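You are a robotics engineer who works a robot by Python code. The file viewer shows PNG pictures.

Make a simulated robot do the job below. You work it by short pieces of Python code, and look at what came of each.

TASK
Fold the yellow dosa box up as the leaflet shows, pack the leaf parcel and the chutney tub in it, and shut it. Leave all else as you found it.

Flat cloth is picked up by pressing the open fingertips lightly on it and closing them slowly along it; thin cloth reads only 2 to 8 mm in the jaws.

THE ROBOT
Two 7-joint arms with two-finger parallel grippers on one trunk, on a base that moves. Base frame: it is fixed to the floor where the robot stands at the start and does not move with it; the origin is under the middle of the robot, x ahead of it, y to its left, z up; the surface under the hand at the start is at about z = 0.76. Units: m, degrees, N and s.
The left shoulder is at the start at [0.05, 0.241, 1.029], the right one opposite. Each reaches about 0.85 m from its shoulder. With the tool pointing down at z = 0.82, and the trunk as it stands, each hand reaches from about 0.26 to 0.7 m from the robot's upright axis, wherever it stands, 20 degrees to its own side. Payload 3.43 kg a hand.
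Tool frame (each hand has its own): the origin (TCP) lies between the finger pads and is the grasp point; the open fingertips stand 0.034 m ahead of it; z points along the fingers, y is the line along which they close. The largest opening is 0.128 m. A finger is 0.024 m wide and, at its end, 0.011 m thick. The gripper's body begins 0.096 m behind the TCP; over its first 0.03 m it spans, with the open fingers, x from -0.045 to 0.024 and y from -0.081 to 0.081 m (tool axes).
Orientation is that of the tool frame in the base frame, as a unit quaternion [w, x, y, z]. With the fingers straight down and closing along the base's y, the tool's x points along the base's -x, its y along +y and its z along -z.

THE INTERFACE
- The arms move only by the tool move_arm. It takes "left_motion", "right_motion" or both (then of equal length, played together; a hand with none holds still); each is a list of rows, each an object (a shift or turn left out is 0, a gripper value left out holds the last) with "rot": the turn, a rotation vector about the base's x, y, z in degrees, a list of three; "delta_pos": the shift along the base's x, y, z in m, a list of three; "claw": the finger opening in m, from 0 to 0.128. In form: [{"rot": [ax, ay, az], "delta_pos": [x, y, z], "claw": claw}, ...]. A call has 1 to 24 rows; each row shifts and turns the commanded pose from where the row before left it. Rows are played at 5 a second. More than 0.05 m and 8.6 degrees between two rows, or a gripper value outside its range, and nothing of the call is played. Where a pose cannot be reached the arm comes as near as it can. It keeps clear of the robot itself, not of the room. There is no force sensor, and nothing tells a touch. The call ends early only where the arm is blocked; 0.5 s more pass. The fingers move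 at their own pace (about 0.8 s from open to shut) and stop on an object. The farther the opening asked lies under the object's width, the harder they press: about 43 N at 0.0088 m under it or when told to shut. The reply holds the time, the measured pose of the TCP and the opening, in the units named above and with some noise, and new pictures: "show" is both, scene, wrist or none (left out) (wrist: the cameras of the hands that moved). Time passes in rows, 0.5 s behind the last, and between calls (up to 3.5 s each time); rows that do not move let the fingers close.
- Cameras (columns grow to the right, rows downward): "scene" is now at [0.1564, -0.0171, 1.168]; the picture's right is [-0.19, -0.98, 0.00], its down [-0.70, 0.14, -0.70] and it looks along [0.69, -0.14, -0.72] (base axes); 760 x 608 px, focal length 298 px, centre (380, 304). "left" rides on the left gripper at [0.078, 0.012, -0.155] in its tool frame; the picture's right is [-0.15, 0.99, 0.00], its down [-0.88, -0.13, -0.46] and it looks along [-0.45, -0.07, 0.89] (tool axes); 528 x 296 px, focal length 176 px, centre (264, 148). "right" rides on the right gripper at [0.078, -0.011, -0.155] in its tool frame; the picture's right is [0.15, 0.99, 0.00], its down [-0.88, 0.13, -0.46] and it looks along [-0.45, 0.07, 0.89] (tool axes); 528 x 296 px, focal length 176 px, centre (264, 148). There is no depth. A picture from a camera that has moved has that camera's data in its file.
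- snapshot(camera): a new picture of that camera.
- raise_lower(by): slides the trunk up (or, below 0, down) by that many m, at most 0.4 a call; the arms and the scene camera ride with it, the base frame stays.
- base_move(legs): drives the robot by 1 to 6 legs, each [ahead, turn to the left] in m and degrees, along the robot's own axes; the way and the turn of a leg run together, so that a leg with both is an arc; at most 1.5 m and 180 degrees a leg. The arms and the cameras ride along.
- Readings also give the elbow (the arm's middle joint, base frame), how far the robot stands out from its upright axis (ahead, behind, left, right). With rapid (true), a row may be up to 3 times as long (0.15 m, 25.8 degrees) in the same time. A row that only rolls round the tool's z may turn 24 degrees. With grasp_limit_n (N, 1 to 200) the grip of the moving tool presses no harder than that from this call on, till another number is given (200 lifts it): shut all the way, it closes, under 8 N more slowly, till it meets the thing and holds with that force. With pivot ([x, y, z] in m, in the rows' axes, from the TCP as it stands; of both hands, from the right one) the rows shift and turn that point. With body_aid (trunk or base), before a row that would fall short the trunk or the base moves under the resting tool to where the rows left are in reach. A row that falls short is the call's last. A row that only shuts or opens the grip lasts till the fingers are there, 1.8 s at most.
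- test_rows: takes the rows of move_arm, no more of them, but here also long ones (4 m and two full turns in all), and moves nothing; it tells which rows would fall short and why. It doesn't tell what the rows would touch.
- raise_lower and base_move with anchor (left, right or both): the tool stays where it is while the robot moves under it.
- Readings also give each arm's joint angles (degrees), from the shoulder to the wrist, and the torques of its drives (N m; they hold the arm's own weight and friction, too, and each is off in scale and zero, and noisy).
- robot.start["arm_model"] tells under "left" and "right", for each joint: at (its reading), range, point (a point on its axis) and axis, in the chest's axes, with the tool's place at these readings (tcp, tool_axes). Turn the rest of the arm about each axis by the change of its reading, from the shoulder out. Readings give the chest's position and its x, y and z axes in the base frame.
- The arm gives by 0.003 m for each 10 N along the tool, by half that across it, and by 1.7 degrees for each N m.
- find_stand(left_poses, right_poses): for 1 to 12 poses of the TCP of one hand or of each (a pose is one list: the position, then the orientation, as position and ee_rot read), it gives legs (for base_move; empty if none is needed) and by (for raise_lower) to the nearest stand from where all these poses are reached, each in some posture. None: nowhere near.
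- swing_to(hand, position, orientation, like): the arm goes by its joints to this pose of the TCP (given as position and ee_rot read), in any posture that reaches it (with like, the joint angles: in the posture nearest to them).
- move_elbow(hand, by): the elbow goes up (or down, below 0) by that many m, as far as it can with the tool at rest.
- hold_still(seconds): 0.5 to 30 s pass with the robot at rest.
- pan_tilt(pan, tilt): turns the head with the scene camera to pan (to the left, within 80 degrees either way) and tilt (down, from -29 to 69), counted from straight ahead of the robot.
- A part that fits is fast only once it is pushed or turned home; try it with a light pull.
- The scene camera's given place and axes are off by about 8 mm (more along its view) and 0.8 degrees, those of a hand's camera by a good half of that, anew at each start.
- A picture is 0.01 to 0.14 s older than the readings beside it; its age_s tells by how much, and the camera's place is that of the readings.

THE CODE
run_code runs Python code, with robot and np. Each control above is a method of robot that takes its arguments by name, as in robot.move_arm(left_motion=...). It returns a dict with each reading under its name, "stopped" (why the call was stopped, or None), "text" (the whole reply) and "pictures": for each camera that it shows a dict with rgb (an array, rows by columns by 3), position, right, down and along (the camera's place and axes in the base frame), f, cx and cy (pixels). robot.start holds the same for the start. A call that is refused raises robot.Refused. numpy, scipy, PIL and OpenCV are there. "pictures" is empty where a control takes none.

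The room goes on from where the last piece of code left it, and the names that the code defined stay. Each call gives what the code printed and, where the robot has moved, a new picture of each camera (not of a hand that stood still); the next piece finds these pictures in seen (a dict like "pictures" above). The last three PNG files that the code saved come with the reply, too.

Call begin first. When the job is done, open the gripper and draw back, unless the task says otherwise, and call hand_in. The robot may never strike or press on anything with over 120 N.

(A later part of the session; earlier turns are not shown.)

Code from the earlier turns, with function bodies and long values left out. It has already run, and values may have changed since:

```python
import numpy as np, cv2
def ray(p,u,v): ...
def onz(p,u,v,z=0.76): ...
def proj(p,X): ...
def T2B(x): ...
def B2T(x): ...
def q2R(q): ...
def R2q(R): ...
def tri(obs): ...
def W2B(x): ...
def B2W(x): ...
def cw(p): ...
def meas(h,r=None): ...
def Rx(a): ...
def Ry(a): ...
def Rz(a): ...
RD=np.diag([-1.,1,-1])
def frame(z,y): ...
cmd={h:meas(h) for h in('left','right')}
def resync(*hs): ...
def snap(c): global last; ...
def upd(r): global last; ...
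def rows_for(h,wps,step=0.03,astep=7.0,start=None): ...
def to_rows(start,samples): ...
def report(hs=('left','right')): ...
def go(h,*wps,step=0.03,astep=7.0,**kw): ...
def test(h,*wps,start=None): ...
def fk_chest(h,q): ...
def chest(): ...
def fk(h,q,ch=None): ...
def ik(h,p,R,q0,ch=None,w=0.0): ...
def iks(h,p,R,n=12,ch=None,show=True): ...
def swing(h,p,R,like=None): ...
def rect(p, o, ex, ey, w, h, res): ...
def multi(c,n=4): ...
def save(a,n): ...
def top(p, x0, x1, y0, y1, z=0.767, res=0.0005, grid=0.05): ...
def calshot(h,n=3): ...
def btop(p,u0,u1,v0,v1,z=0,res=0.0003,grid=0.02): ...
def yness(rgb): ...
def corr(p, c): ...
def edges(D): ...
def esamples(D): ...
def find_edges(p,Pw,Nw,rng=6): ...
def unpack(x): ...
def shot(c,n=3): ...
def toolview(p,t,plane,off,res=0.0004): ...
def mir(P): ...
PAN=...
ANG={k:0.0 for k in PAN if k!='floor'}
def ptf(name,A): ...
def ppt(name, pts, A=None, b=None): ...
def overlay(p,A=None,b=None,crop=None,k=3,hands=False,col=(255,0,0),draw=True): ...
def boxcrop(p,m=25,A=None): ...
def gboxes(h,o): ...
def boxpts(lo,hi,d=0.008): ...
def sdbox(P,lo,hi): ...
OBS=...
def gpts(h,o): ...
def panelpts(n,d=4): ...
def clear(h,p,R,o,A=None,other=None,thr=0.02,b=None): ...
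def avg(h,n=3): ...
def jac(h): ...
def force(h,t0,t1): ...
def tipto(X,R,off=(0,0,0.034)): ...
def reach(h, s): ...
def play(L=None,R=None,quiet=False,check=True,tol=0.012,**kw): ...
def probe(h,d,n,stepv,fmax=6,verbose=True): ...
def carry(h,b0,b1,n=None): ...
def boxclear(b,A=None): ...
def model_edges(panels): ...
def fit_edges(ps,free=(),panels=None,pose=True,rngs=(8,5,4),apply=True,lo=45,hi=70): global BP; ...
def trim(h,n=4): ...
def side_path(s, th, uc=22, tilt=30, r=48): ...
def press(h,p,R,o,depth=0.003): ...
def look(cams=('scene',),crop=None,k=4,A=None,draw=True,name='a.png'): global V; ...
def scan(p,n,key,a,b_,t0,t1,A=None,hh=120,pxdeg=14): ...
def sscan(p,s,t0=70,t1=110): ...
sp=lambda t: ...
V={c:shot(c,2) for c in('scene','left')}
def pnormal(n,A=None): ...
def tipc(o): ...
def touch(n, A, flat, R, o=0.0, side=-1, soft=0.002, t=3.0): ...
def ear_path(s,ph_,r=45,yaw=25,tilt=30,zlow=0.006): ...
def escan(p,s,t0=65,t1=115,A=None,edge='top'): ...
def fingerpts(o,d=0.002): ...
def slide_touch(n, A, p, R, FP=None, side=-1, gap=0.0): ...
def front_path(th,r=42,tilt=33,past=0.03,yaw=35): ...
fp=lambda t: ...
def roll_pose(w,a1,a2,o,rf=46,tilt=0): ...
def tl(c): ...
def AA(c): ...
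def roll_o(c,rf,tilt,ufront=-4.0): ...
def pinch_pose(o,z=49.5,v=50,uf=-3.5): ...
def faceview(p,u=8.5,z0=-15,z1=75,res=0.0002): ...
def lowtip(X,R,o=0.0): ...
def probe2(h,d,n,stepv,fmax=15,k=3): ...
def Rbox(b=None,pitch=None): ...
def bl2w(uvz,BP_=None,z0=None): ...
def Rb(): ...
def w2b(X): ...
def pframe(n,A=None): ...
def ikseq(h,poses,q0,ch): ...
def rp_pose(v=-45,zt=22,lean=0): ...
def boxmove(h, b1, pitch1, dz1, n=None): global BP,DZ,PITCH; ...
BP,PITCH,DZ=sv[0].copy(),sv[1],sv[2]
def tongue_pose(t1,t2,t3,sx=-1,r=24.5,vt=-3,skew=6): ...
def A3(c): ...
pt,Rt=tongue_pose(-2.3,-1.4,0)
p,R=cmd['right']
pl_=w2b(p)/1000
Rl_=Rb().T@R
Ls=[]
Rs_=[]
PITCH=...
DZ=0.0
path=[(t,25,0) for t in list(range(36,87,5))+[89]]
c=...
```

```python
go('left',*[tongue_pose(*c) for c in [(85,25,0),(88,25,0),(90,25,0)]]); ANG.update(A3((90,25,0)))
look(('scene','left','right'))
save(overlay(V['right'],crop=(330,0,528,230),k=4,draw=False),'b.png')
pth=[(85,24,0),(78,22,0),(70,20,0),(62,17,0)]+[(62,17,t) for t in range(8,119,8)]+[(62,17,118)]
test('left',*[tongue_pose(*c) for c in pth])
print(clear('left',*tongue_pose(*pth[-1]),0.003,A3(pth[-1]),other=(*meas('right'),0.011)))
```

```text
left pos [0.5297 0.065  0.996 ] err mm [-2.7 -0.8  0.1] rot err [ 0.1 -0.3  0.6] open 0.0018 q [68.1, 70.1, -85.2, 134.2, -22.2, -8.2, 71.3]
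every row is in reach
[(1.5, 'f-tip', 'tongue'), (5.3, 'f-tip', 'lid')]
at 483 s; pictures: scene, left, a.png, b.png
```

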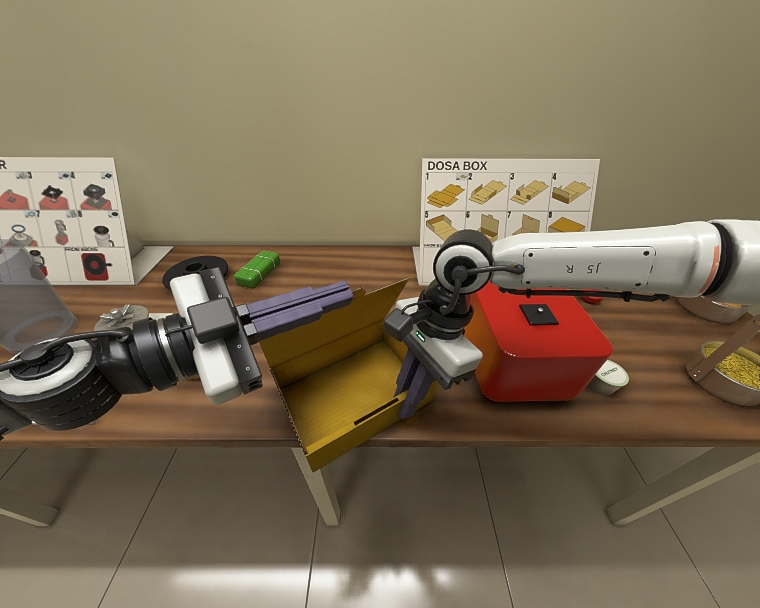

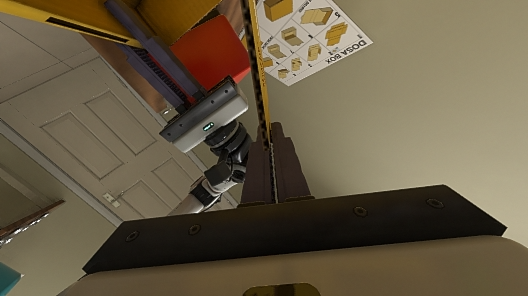

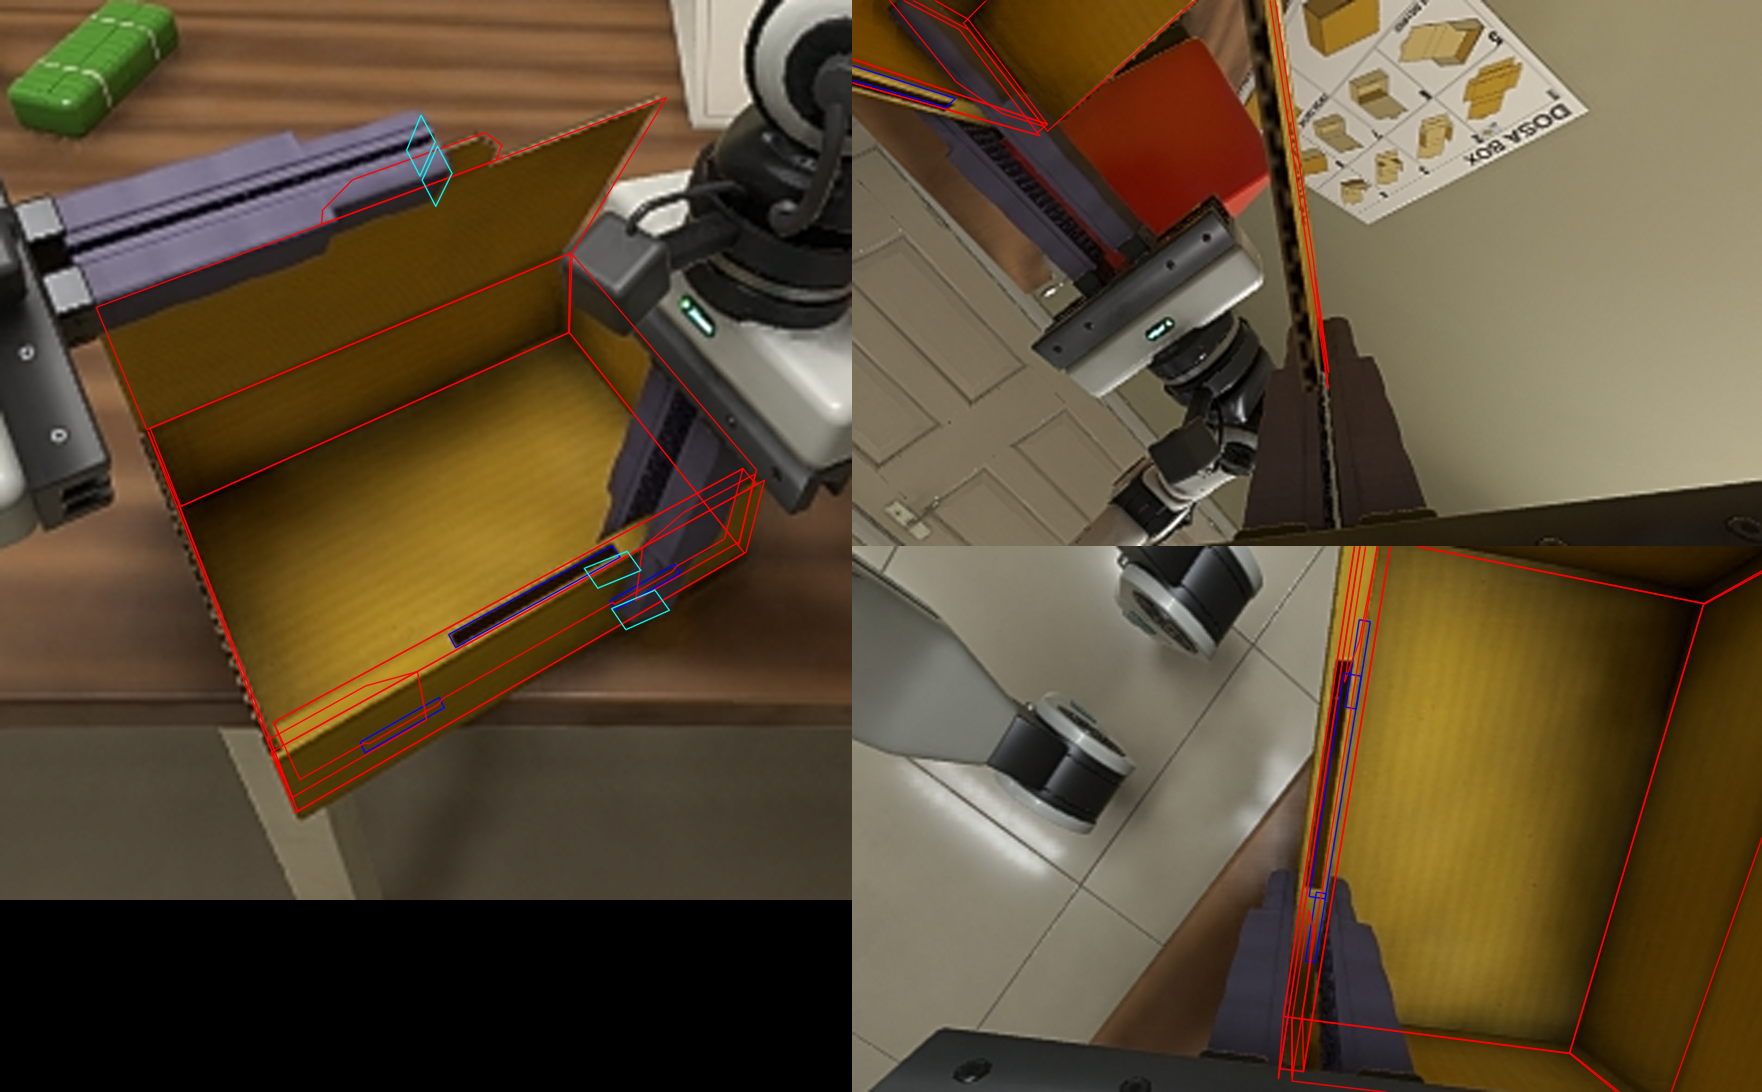

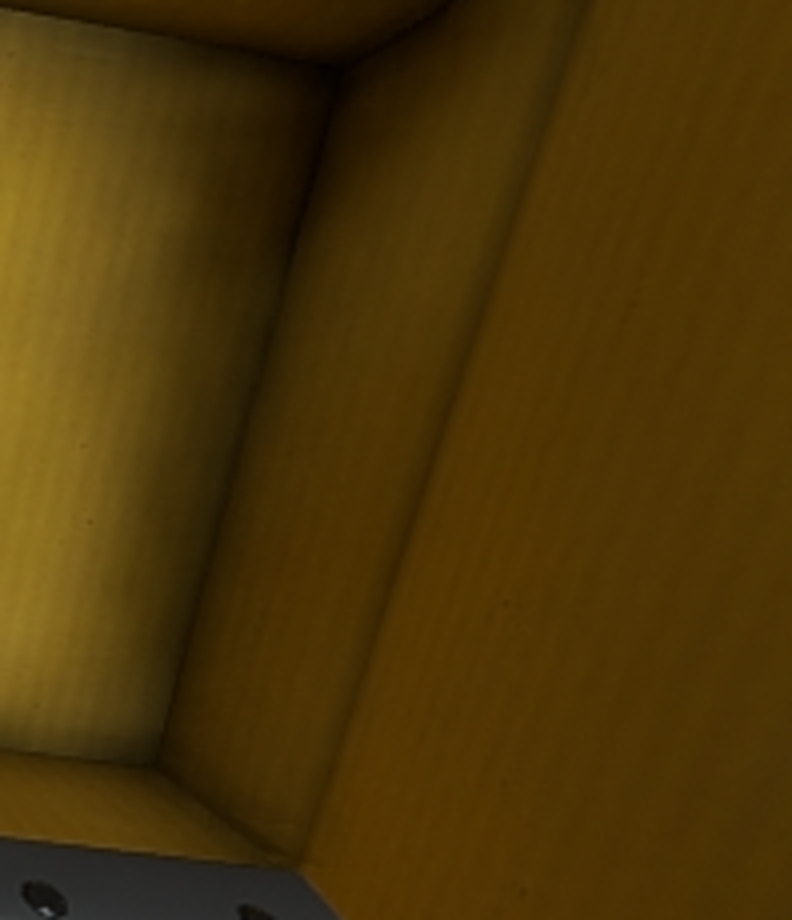

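```python
go('left',*[tongue_pose(*c) for c in pth[:4]],quiet=True); trim('left',3)
go('left',*[tongue_pose(*c) for c in pth[3:12]]); ANG.update(A3(pth[11])); print(pth[11])
look(('scene','left'))
```

```text
trim left [0.1 1.2 0.7] [-0.22 -0.29  0.45]
left pos [0.6343 0.1245 0.99  ] err mm [-0.  -0.2 -2. ] rot err [-0.   0.2  0.4] open 0.0018 q [56.7, 64.8, -67.4, 111.2, -22.6, 10.7, 43.6]
(62, 17, 64)
at 490 s; pictures: scene, left, a.png
```

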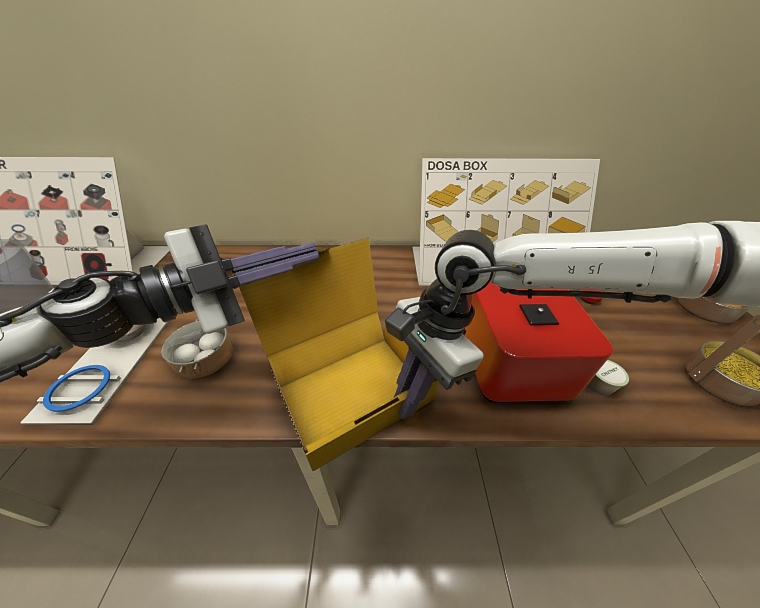

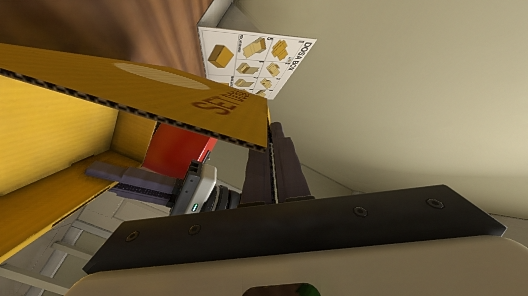

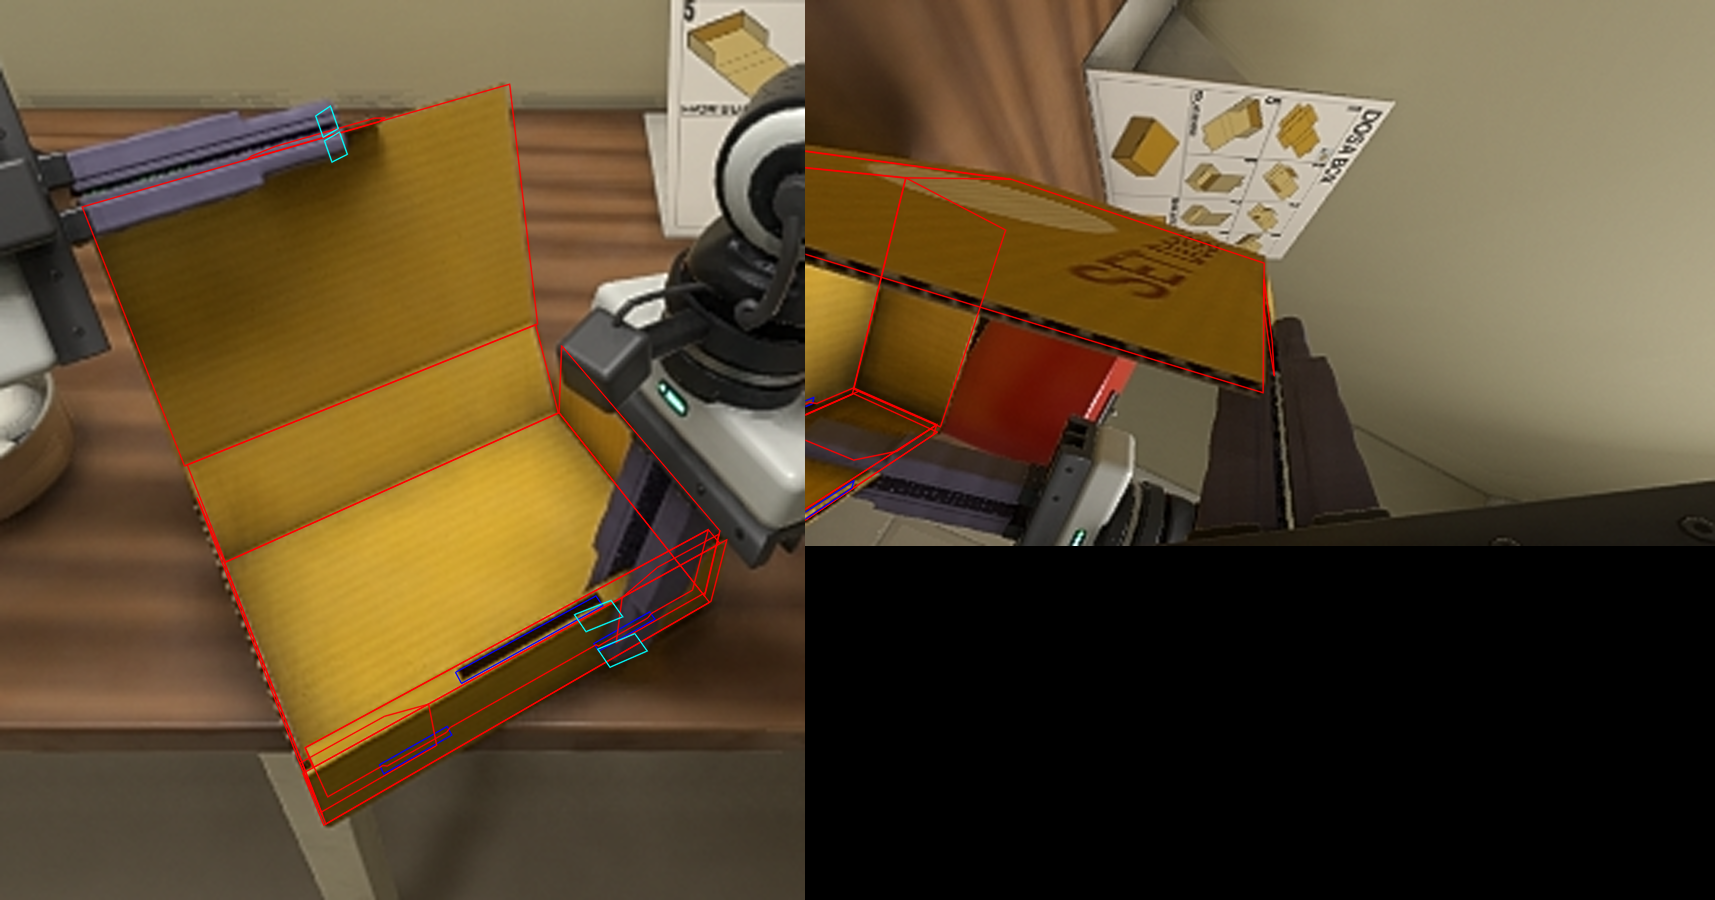

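```python
go('left',*[tongue_pose(*c) for c in pth[12:-1]+[(62,17,117),(62,17,121)]]); ANG.update(A3((62,17,121)))
look(('scene','left'),name='b.png')
back=[(62,17,112),(61,16,104),(60,15,96),(58,13,88),(56,11,82),(53,8,79),(50,5,79),(47,2,79)]
go('left',*[tongue_pose(*c) for c in back],quiet=True); ANG.update(A3(back[-1]))
go('left',(None,None,0.008),(None,None,0.008),(None,None,0.016),(None,None,0.016),check=False)
look(('scene','left'))
```

```text
left pos [0.629  0.1211 0.9651] err mm [-1.9 -1.6 -0.4] rot err [-0.1  0.4  0.5] open 0.0018 q [28.4, 54.7, -39.0, 109.5, -42.6, 15.8, -6.6]
left pos [0.7132 0.1732 0.9523] err mm [-2.   1.8  1.1] rot err [0.4 0.4 0. ] open 0.0161 q [58.0, 55.4, -66.3, 84.6, -19.1, 29.7, 51.2]
at 498 s; pictures: scene, left, b.png, a.png
```

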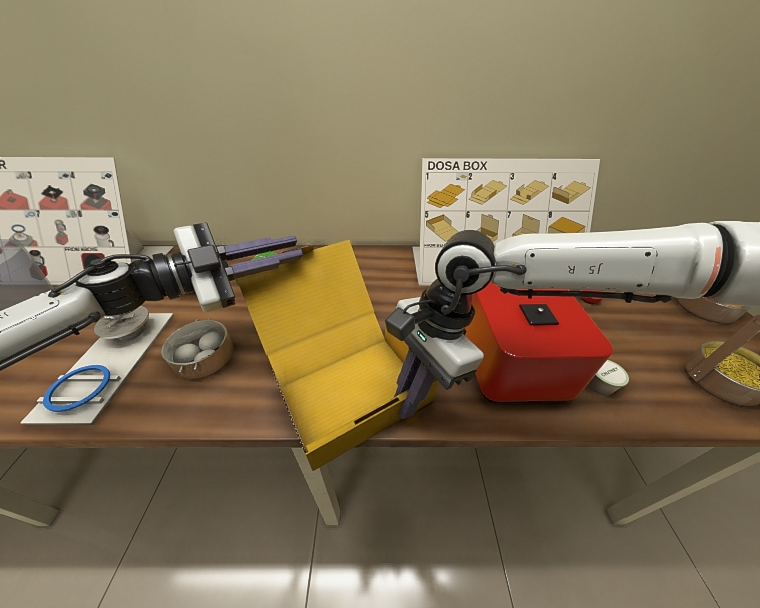

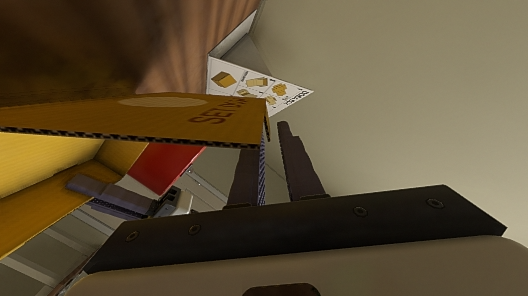

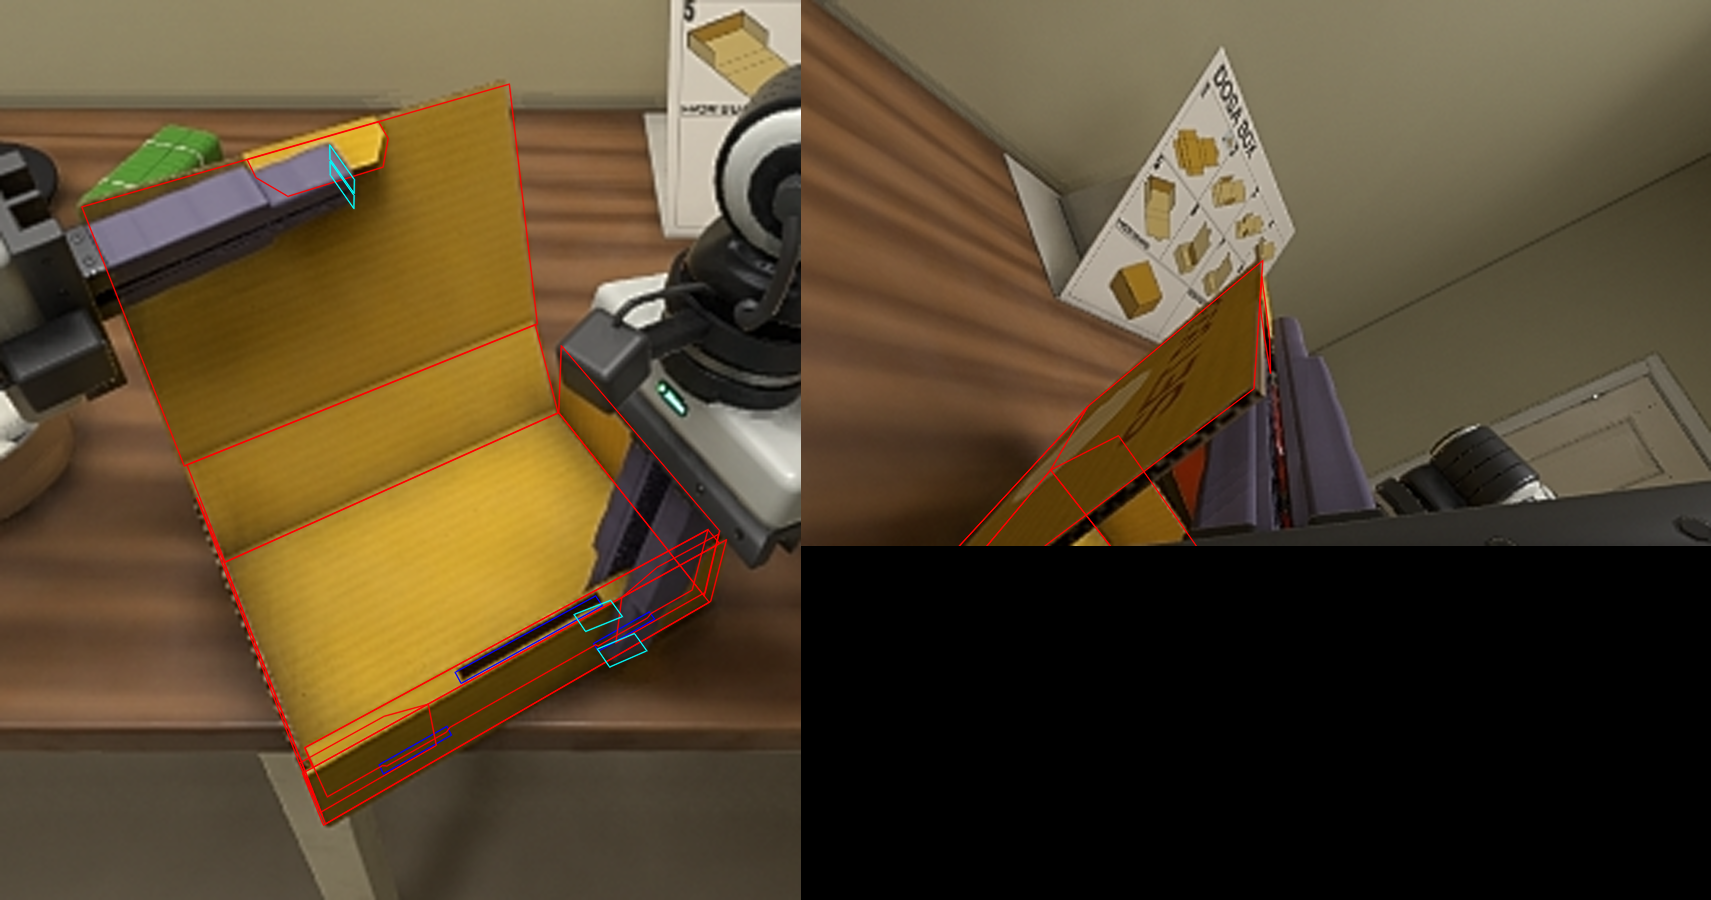

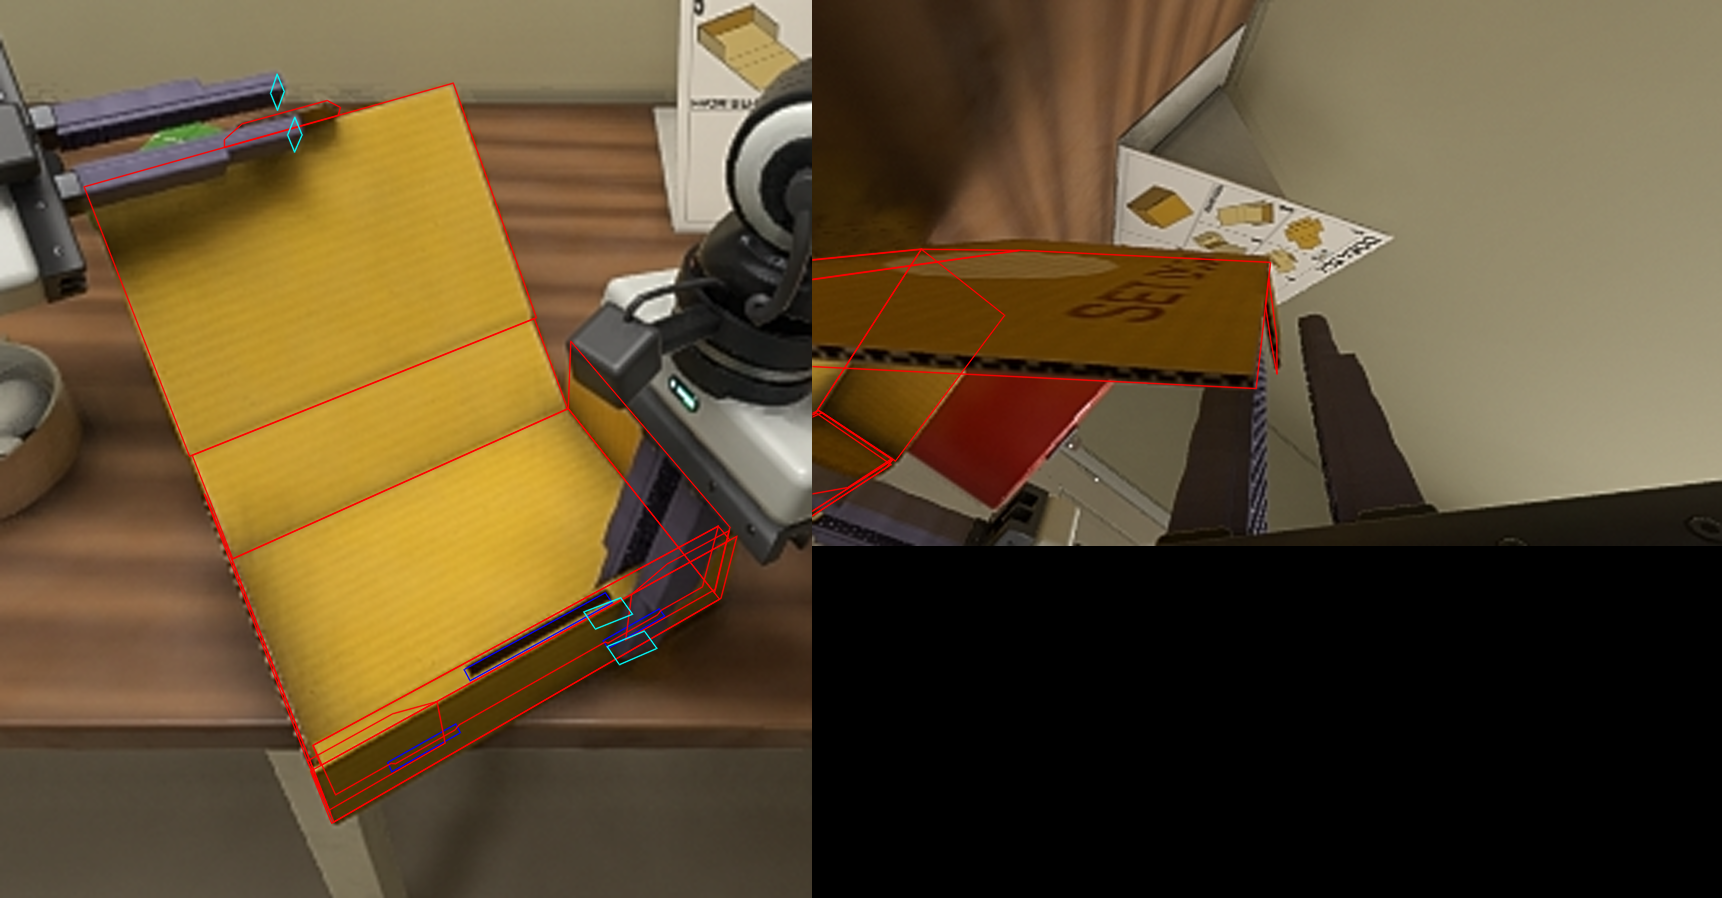

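```python
import inspect
report()
print(BP,ANG,PITCH,DZ)
print(cmd)
print(OBS)
```

```text
left pos [0.7132 0.1732 0.9523] err mm [-2.   1.8  1.1] rot err [0.4 0.4 0. ] open 0.0161 q [58.0, 55.4, -66.3, 84.6, -19.1, 29.7, 51.2]
right pos [ 0.508  -0.0481  0.8172] err mm [ 0.7 -1.7  1.9] rot err [0.2 0.2 0.1] open 0.0109 q [93.0, 27.6, -103.7, 98.6, -76.5, 68.0, -53.5]
[ 0.48  0.   30.  ] {'sL': 89.3, 'sR': 89.3, 'eL': 90, 'eR': 90, 'front': 89, 'spine': 90, 'flap': 90, 'back': 47, 'lid': 2, 'tongue': 79} 0.0 0.0
{'left': (array([0.7152, 0.1714, 0.9512]), array([[ 0.478 ,  0.6824,  0.553 ],
       [ 0.3967,  0.394 , -0.8291],
       [-0.7837,  0.6157, -0.0824]])), 'right': (array([ 0.5073, -0.0463,  0.8153]), array([[-0.483 ,  0.866 , -0.1294],
       [ 0.8365,  0.5   ,  0.2241],
       [ 0.2588, -0.    , -0.9659]]))}
{'table': ([0.463, -1, 0.72], [1.06, 2, 0.76]), 'red': ([0.52, -0.36, 0.7], [0.74, -0.182, 0.945]), 'eggs': ([0.56, 0.28, 0.7], [0.7, 0.41, 0.83]), 'leaflet': ([0.86, -0.53, 0.7], [1.06, -0.1, 1.035]), 'wall': ([1.06, -2, 0], [1.2, 2, 2]), 'board': ([0.49, 0.465, 0.7], [0.76, 0.6, 0.82]), 'jug': ([0.55, 0.6, 0.7], [0.85, 0.85, 0.96]), 'blacklid': ([0.83, 0.4, 0.7], [0.99, 0.56, 0.81]), 'pan': ([0.5, -0.8, 0.7], [0.72, -0.58, 0.93]), 'leg': ([0.48, 0.09, 0], [0.56, 0.17, 0.73])}
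at 498 s; pictures: none, as the robot has not moved
```

```python
F=pframe('tongue'); print(F)
p,R=cmd['left']
print(R)
# open a bit more, then retreat along +v
go('left',(p,R,0.03),quiet=True)
go('left',(p+F[:,1]*0.05,R,0.03),(p+F[:,1]*0.13,R,0.03),step=0.02)
look(('scene','left','right'))
```

```text
[[-0.5332 -0.5    -0.6824]
 [-0.3078  0.866  -0.394 ]
 [ 0.788   0.     -0.6157]]
[[ 0.478   0.6824  0.553 ]
 [ 0.3967  0.394  -0.8291]
 [-0.7837  0.6157 -0.0824]]
left pos [0.6481 0.2839 0.9513] err mm [-2.1 -0.   0.1] rot err [0.3 0.3 0.1] open 0.0305 q [45.7, 72.5, -57.5, 88.4, -8.3, 42.6, 42.0]
at 501 s; pictures: scene, left, a.png
```

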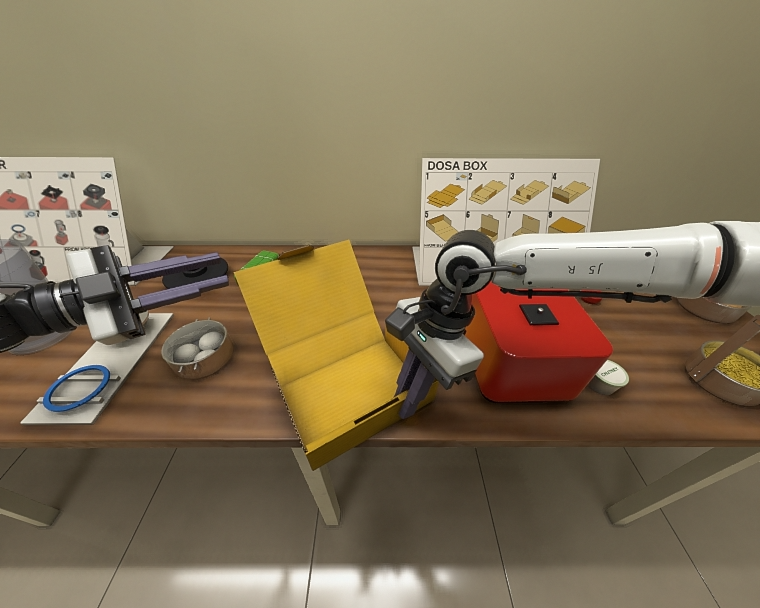

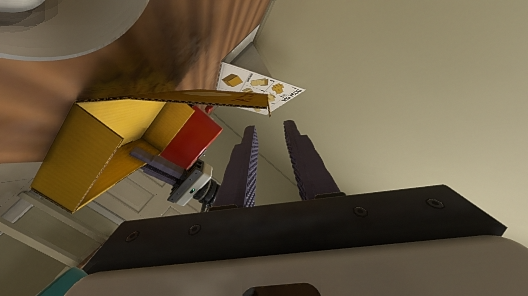

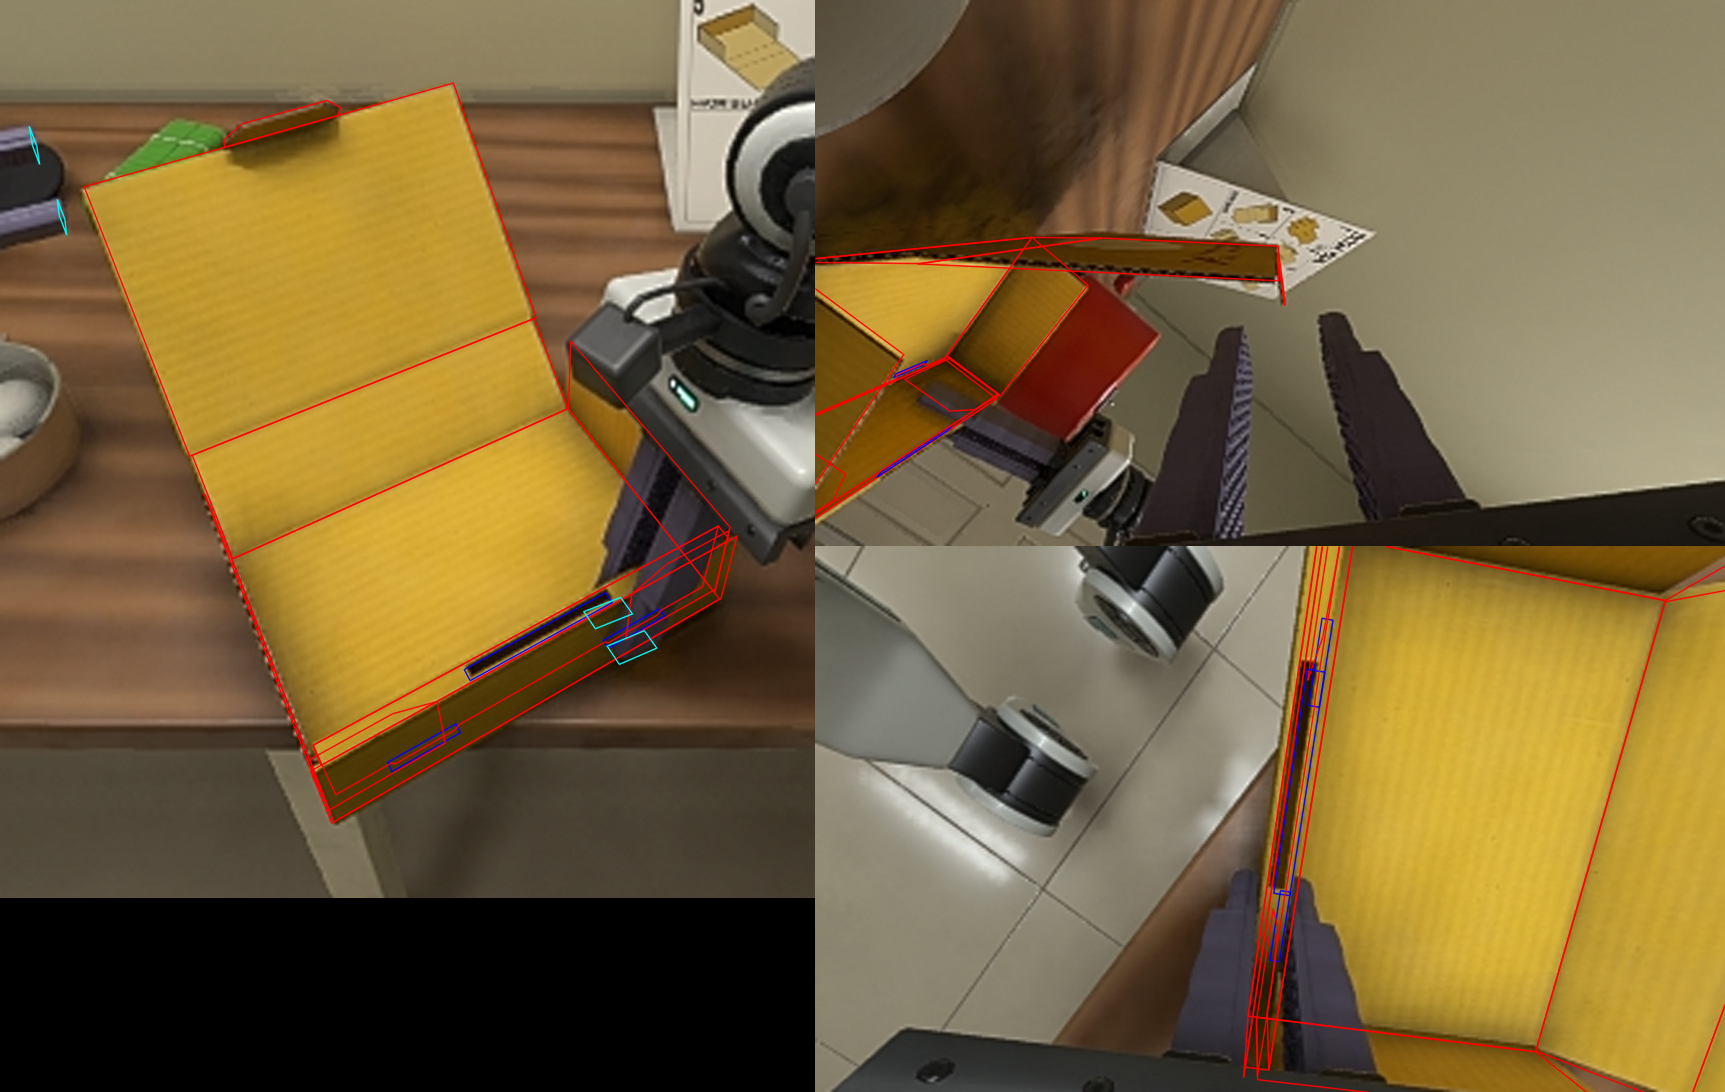

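```python
print(type(V), V.keys() if hasattr(V,'keys') else len(V))
pl=V['left'] if hasattr(V,'keys') else V[1]
from PIL import Image, ImageDraw
im=Image.fromarray(pl['rgb']).crop((230,75,310,135)).resize((960,720),Image.BICUBIC)
d=ImageDraw.Draw(im)
for tg,col in [(70,'cyan'),(79,'red'),(90,'lime')]:
    A=dict(ANG);A['tongue']=tg
    pts=ppt('tongue',[(382,35),(410,30)],A)
    q=np.array([proj(pl,x) for x in pts]).reshape(-1,2)
    q=(q+0.5-[230,75])*12
    d.line([tuple(x) for x in q],fill=col)
im.save('z.png')
print(PAN['tongue'])
```

```text
<class 'dict'> dict_keys(['scene', 'left', 'right'])
('lid', (382, 0), (0, -1, 0), [(382, -35), (394, -35), (410, -25), (410, 25), (394, 35), (382, 35)])
at 501 s; pictures: z.png
```

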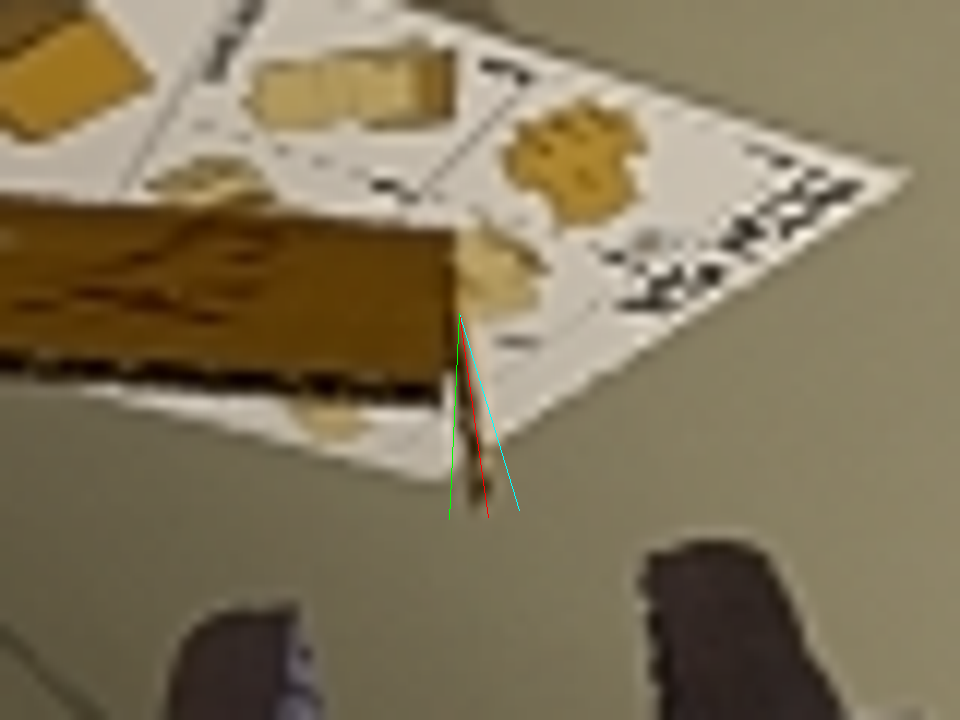

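```python
ANG['tongue']=80
print(chest())
for v in (-113,113): print(ppt('lid',(382,v)))
Rg=Rz(-10)@Ry(-35)@RD
print(Rg)
print('view'); iks('left',np.array([0.80,0.33,0.95]),Rg)
print('grasp'); iks('left',np.array([0.92,0.315,0.79]),Rg)
print('grasp45'); iks('left',np.array([0.92,0.315,0.79]),Rz(-10)@Ry(-45)@RD)
```

```text
(array([ 0.0896, -0.0034,  1.1003]), array([[ 1.    ,  0.0036, -0.0001],
       [-0.0036,  1.    , -0.0001],
       [ 0.    ,  0.0001,  1.    ]]))
[0.802  0.0554 0.9291]
[0.689  0.2512 0.9291]
[[-0.8067  0.1736  0.5649]
 [ 0.1422  0.9848 -0.0996]
 [-0.5736  0.     -0.8192]]
view
[ 69.  33. -34.  63.  49. -82.   2.] margin 33 elbow [0.4  0.39 1.02]
[110. -14. 120.  63. -88. -58. -62.] margin 9 elbow [0.43 0.18 1.2 ]
[  92.   44.  -85.   63.  -98.   62. -169.] margin 3 elbow [0.38 0.44 1.11]
[  63.   22.  -12.   63. -150.   90.  172.] margin 0 elbow [0.41 0.35 0.99]
grasp
grasp45
at 501 s; pictures: none, as the robot has not moved
```

```python
c0,Rc=chest()
for dx,dz in [(0.05,0),(0.07,0),(0.05,-0.05),(0.07,-0.05),(0.07,-0.1)]:
    for tilt in (25,35,45):
        print('dx',dx,'dz',dz,'tilt',tilt)
        iks('left',np.array([0.92,0.315,0.795]),Rz(-10)@Ry(-tilt)@RD,ch=(c0+[dx,0,dz],Rc),n=8)
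```

```text
dx 0.05 dz 0 tilt 25
dx 0.05 dz 0 tilt 35
dx 0.05 dz 0 tilt 45
[  81.   28. -104.   37.  103.  -27.   -4.] margin 35 elbow [0.47 0.37 1.05]
[ 80.  -7. 101.  37. -54. -44. -62.] margin 16 elbow [0.49 0.22 1.04]
[  61.   21.  -33.   37. -133.   47.  168.] margin 4 elbow [0.46 0.34 0.97]
dx 0.07 dz 0 tilt 25
dx 0.07 dz 0 tilt 35
[ 85.  -6. 110.  34. -77. -49. -50.] margin 17 elbow [0.52 0.23 1.06]
[ 79.  -7.  91.  34. -60. -54. -48.] margin 16 elbow [0.51 0.22 1.04]
[  67.   22.  -45.   34. -126.   56.  172.] margin 0 elbow [0.49 0.34 1.  ]
[  88.   24. -124.   34.  -56.   35.  172.] margin 0 elbow [0.5  0.35 1.08]
dx 0.07 dz 0 tilt 45
[ 84. -11. 112.  49. -55. -45. -73.] margin 12 elbow [0.52 0.19 1.06]
[ 77. -13.  94.  49. -44. -50. -66.] margin 10 elbow [0.51 0.19 1.03]
[  53.   20.  -19.   49. -144.   54.  168.] margin 4 elbow [0.46 0.34 0.94]
[  76.   35.  -92.   49.  -98.   31. -172.] margin 0 elbow [0.47 0.4  1.04]
[  96.   25. -147.   49.  -31.   12.  165.] margin 0 elbow [0.5  0.36 1.11]
dx 0.05 dz -0.05 tilt 25
dx 0.05 dz -0.05 tilt 35
[ 81.   1.  71.  20. -50. -58. -35.] margin 18 elbow [0.5  0.26 1.01]
[ 84.   0.  92.  20. -70. -54. -37.] margin 18 elbow [0.5  0.26 1.02]
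[  80.   18.  -63.   20. -108.   54.  167.] margin 5 elbow [0.49 0.32 1.01]
[ 85.  19. -97.  20. -76.  49. 167.] margin 5 elbow [0.49 0.32 1.02]
dx 0.05 dz -0.05 tilt 45
[ 88.  -9. 109.  43. -62. -47. -63.] margin 14 elbow [0.5  0.2  1.03]
[ 82. -10.  92.  43. -50. -52. -59.] margin 13 elbow [0.5  0.2  1.01]
[  62.   22.  -28.   43. -138.   55.  170.] margin 2 elbow [0.46 0.34 0.93]
[  96.   26. -136.   43.  -46.   22.  172.] margin 0 elbow [0.47 0.36 1.07]
dx 0.07 dz -0.05 tilt 25
dx 0.07 dz -0.05 tilt 35
[ 91.  -8. 113.  39. -81. -52. -51.] margin 15 elbow [0.52 0.21 1.05]
[ 84.  -9.  90.  39. -61. -59. -48.] margin 14 elbow [0.52 0.21 1.02]
[  98.   24. -137.   39.  -44.   36.  172.] margin 0 elbow [0.5  0.35 1.08]
[  68.   21.  -34.   39. -136.   65.  172.] margin 0 elbow [0.49 0.34 0.95]
dx 0.07 dz -0.05 tilt 45
[ 92. -13. 115.  54. -62. -47. -72.] margin 10 elbow [0.52 0.19 1.05]
[  80.   37.  -88.   54. -101.   37. -169.] margin 3 elbow [0.47 0.41 1.01]
[  55.   21.  -18.   54. -146.   61.  170.] margin 2 elbow [0.46 0.34 0.9 ]
[ 103.   27. -147.   53.  -38.   16.  172.] margin 0 elbow [0.49 0.37 1.1 ]
dx 0.07 dz -0.1 tilt 25
dx 0.07 dz -0.1 tilt 35
[ 95.  -9. 109.  41. -81. -57. -49.] margin 14 elbow [0.52 0.21 1.02]
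[ 105.   24. -141.   41.  -41.   39.  172.] margin 0 elbow [0.49 0.35 1.06]
[  71.   21.  -29.   41. -139.   71.  172.] margin 0 elbow [0.49 0.34 0.92]
dx 0.07 dz -0.1 tilt 45
[ 97. -14. 115.  56. -66. -51. -69.] margin 9 elbow [0.51 0.18 1.03]
[  86.   39.  -90.   56. -100.   42. -169.] margin 3 elbow [0.46 0.42 0.98]
[  59.   22.  -18.   56. -146.   67.  172.] margin 0 elbow [0.47 0.34 0.87]
at 501 s; pictures: none, as the robot has not moved
```

```python
RU=Rz(180)@RD
print('view'); iks('left',np.array([0.80,0.33,0.95]),Rz(-10)@Ry(-35)@RU)
for dx,dz in [(0.05,0),(0.07,0),(0.07,-0.05)]:
    for tilt in (35,45):
        print('dx',dx,'dz',dz,'tilt',tilt)
        iks('left',np.array([0.91,0.315,0.795]),Rz(-10)@Ry(-tilt)@RU,ch=(c0+[dx,0,dz],Rc),n=8)
print(robot.start['arm_model']['left'].keys())
print([ (j['range']) for j in robot.start['arm_model']['left']['joints']] if 'joints' in robot.start['arm_model']['left'] else '')
r=robot.hold_still(seconds=0.5); upd(r); print(r['text'])
```

```text
view
[ 99.  43. -98.  63. -90.  57.  11.] margin 49 elbow [0.38 0.44 1.13]
[  78.   40.  -57.   63. -115.   73.    8.] margin 42 elbow [0.39 0.42 1.06]
[108. -16. 115.  63.  96.  61. -62.] margin 7 elbow [0.43 0.17 1.18]
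[-63. 143.  45.  63. -61.  42.   6.] margin 3 elbow [0.38 0.41 1.2 ]
dx 0.05 dz 0 tilt 35
[ 80.  21. -95.  24. -79.  44. -11.] margin 22 elbow [0.48 0.33 1.05]
[  76.   21.  -73.   24. -100.   48.  -11.] margin 22 elbow [0.48 0.33 1.03]
[  73.   20.  -57.   24. -114.   51.  -12.] margin 22 elbow [0.48 0.32 1.02]
dx 0.05 dz 0 tilt 45
[ 76.  32. -91.  43. -95.  31.   3.] margin 41 elbow [0.46 0.38 1.04]
[  68.   30.  -67.   43. -112.   39.    0.] margin 41 elbow [0.45 0.38 1.  ]
[  58.   24.  -35.   43. -133.   48.   -8.] margin 31 elbow [0.45 0.35 0.96]
dx 0.07 dz 0 tilt 35
[  83.   30. -103.   41.  -82.   40.    1.] margin 39 elbow [0.49 0.37 1.06]
[  71.   29.  -66.   41. -111.   51.   -1.] margin 39 elbow [0.48 0.37 1.02]
[  66.   26.  -51.   41. -123.   56.   -4.] margin 39 elbow [0.48 0.36 1.  ]
dx 0.07 dz 0 tilt 45
[  76.   37.  -92.   53. -102.   31.   13.] margin 51 elbow [0.46 0.41 1.04]
[  64.   35.  -65.   53. -117.   40.    7.] margin 47 elbow [0.45 0.4  0.99]
[  54.   28.  -36.   53. -134.   50.   -2.] margin 30 elbow [0.45 0.37 0.95]
dx 0.07 dz -0.05 tilt 35
[  89.   32. -103.   45.  -84.   45.    4.] margin 43 elbow [0.48 0.38 1.04]
[  77.   32.  -72.   45. -107.   55.    3.] margin 43 elbow [0.48 0.38 0.99]
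[  70.   28.  -52.   45. -122.   61.   -1.] margin 42 elbow [0.48 0.37 0.97]
dx 0.07 dz -0.05 tilt 45
[  81.   40.  -92.   58. -102.   36.   15.] margin 55 elbow [0.46 0.42 1.01]
[  69.   38.  -66.   58. -116.   46.   10.] margin 48 elbow [0.45 0.41 0.97]
[  58.   31.  -39.   58. -131.   55.    1.] margin 33 elbow [0.45 0.39 0.92]
dict_keys(['at', 'range', 'point', 'axis', 'slides', 'tcp', 'tool_axes'])

time_s: 501.4
left_position: [1.0444, 0.1246, 0.9512]
left_ee_rot: [0.572, 0.694, 0.253, -0.356]
left_opening: 0.0305
left_joint angles: [45.8, 72.5, -57.5, 88.4, -8.3, 42.6, 42.1]
left_joint torques: [11.93, 7.23, 5.31, 1.05, 0.81, 0.09, 0.09]
left_elbow: [0.9285, 0.5962, 1.0315]
right_position: [0.7094, -0.0075, 0.8176]
right_ee_rot: [-0.082, 0.789, 0.599, 0.105]
right_opening: 0.0109
right_joint angles: [93.1, 27.4, -103.7, 98.5, -76.5, 68.1, -53.4]
right_joint torques: [12.86, -0.25, 5.02, 0.02, 0.18, -0.12, 0.06]
right_elbow: [0.4204, -0.1703, 1.1107]
trunk travel left (down, up): [-0.271, 0.13]
robot x, y, heading: [0.4496, 0.3229, -45.9]
stands out: [0.6, 0.28, 0.591, 0.431]
chest position: [0.4482, 0.3226, 1.1003]
chest axes: [[0.6971, -0.717, 0.0001], [0.717, 0.6971, 0.0001], [-0.0001, 0.0, 1.0]]
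head pan, tilt: [0.0, 42.1]
at 501 s; pictures: scene
```

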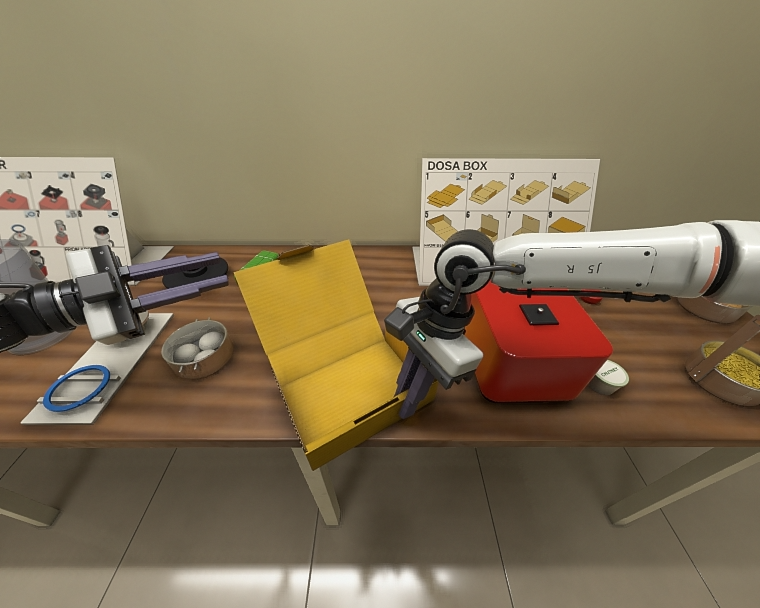

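```python
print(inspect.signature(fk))
p,R=cmd['left']
go('left',(p+[-0.02,0.02,0.09],R,0.03))
q0=np.array(LAST['left_joint angles']) if 'LAST' in globals() else None
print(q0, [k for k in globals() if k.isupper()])
```

```text
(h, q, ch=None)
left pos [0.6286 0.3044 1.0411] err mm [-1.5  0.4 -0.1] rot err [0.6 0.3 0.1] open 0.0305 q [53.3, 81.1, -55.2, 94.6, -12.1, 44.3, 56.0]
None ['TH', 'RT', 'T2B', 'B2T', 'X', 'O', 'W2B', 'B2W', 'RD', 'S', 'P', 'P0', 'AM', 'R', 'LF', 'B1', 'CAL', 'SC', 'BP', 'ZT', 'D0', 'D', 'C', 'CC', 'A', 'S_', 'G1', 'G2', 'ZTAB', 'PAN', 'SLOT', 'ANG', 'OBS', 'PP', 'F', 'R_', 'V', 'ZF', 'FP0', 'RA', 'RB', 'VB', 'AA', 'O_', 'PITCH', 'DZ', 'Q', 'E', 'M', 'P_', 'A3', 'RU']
at 503 s; pictures: scene, left
```

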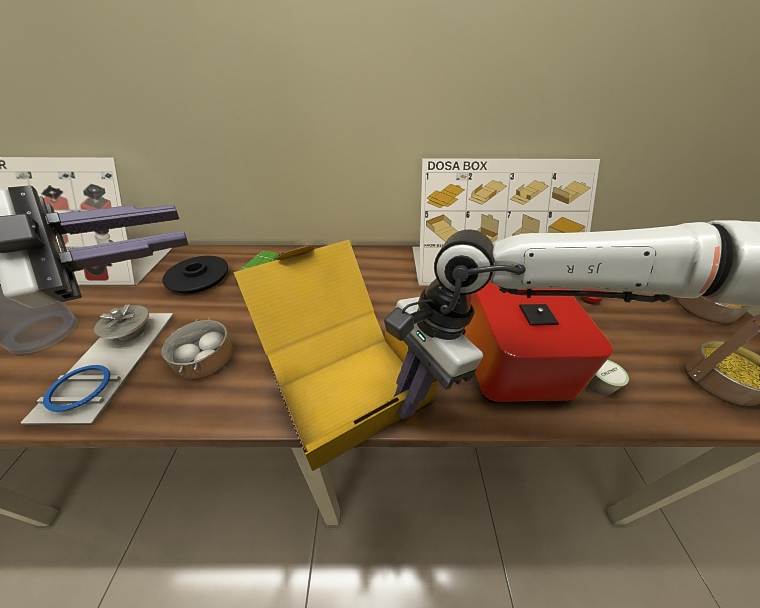

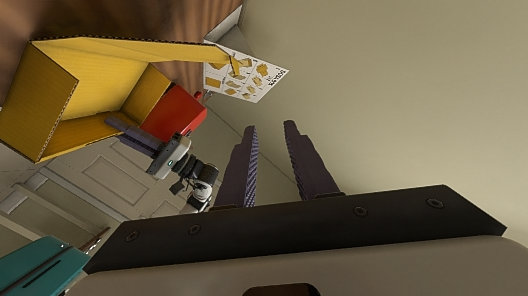

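```python
q0=np.array([53.3, 81.1, -55.2, 94.6, -12.1, 44.3, 56.0])
pv=np.array([0.80,0.35,1.0]); Rv=Rz(-10)@Ry(-35)@RU
o=ik('left',pv,Rv,np.array([85,42,-70,63,-105,68,10.]))
print(o)
q1=np.array(o[0])
for t in np.linspace(0,1,9):
    o=fk('left',q0+(q1-q0)*t)
    print(round(t,2),o[0].round(3),o[1][:,2].round(2), np.round(o[2],2) if len(o)>2 and np.size(o[2])==3 else '')
```

```text
(array([  89.9283,   41.9168,  -69.3775,   58.6268, -104.2242,   72.5679,
          5.1939]), np.float64(2.981415741077916e-05), np.float64(42.432062003680514))
0.0 [0.628 0.303 1.041] [ 0.55 -0.83 -0.1 ] 
0.12 [0.643 0.295 1.023] [ 0.52 -0.84 -0.19] 
0.25 [0.662 0.29  1.005] [ 0.49 -0.82 -0.3 ] 
0.38 [0.683 0.289 0.988] [ 0.48 -0.77 -0.42] 
0.5 [0.706 0.292 0.975] [ 0.48 -0.7  -0.53] 
0.62 [0.73  0.3   0.967] [ 0.49 -0.59 -0.64] 
0.75 [0.755 0.312 0.967] [ 0.51 -0.45 -0.73] 
0.88 [0.779 0.33  0.978] [ 0.53 -0.29 -0.79] 
1.0 [0.8  0.35 1.  ] [ 0.56 -0.1  -0.82]
at 503 s; pictures: none, as the robot has not moved
```

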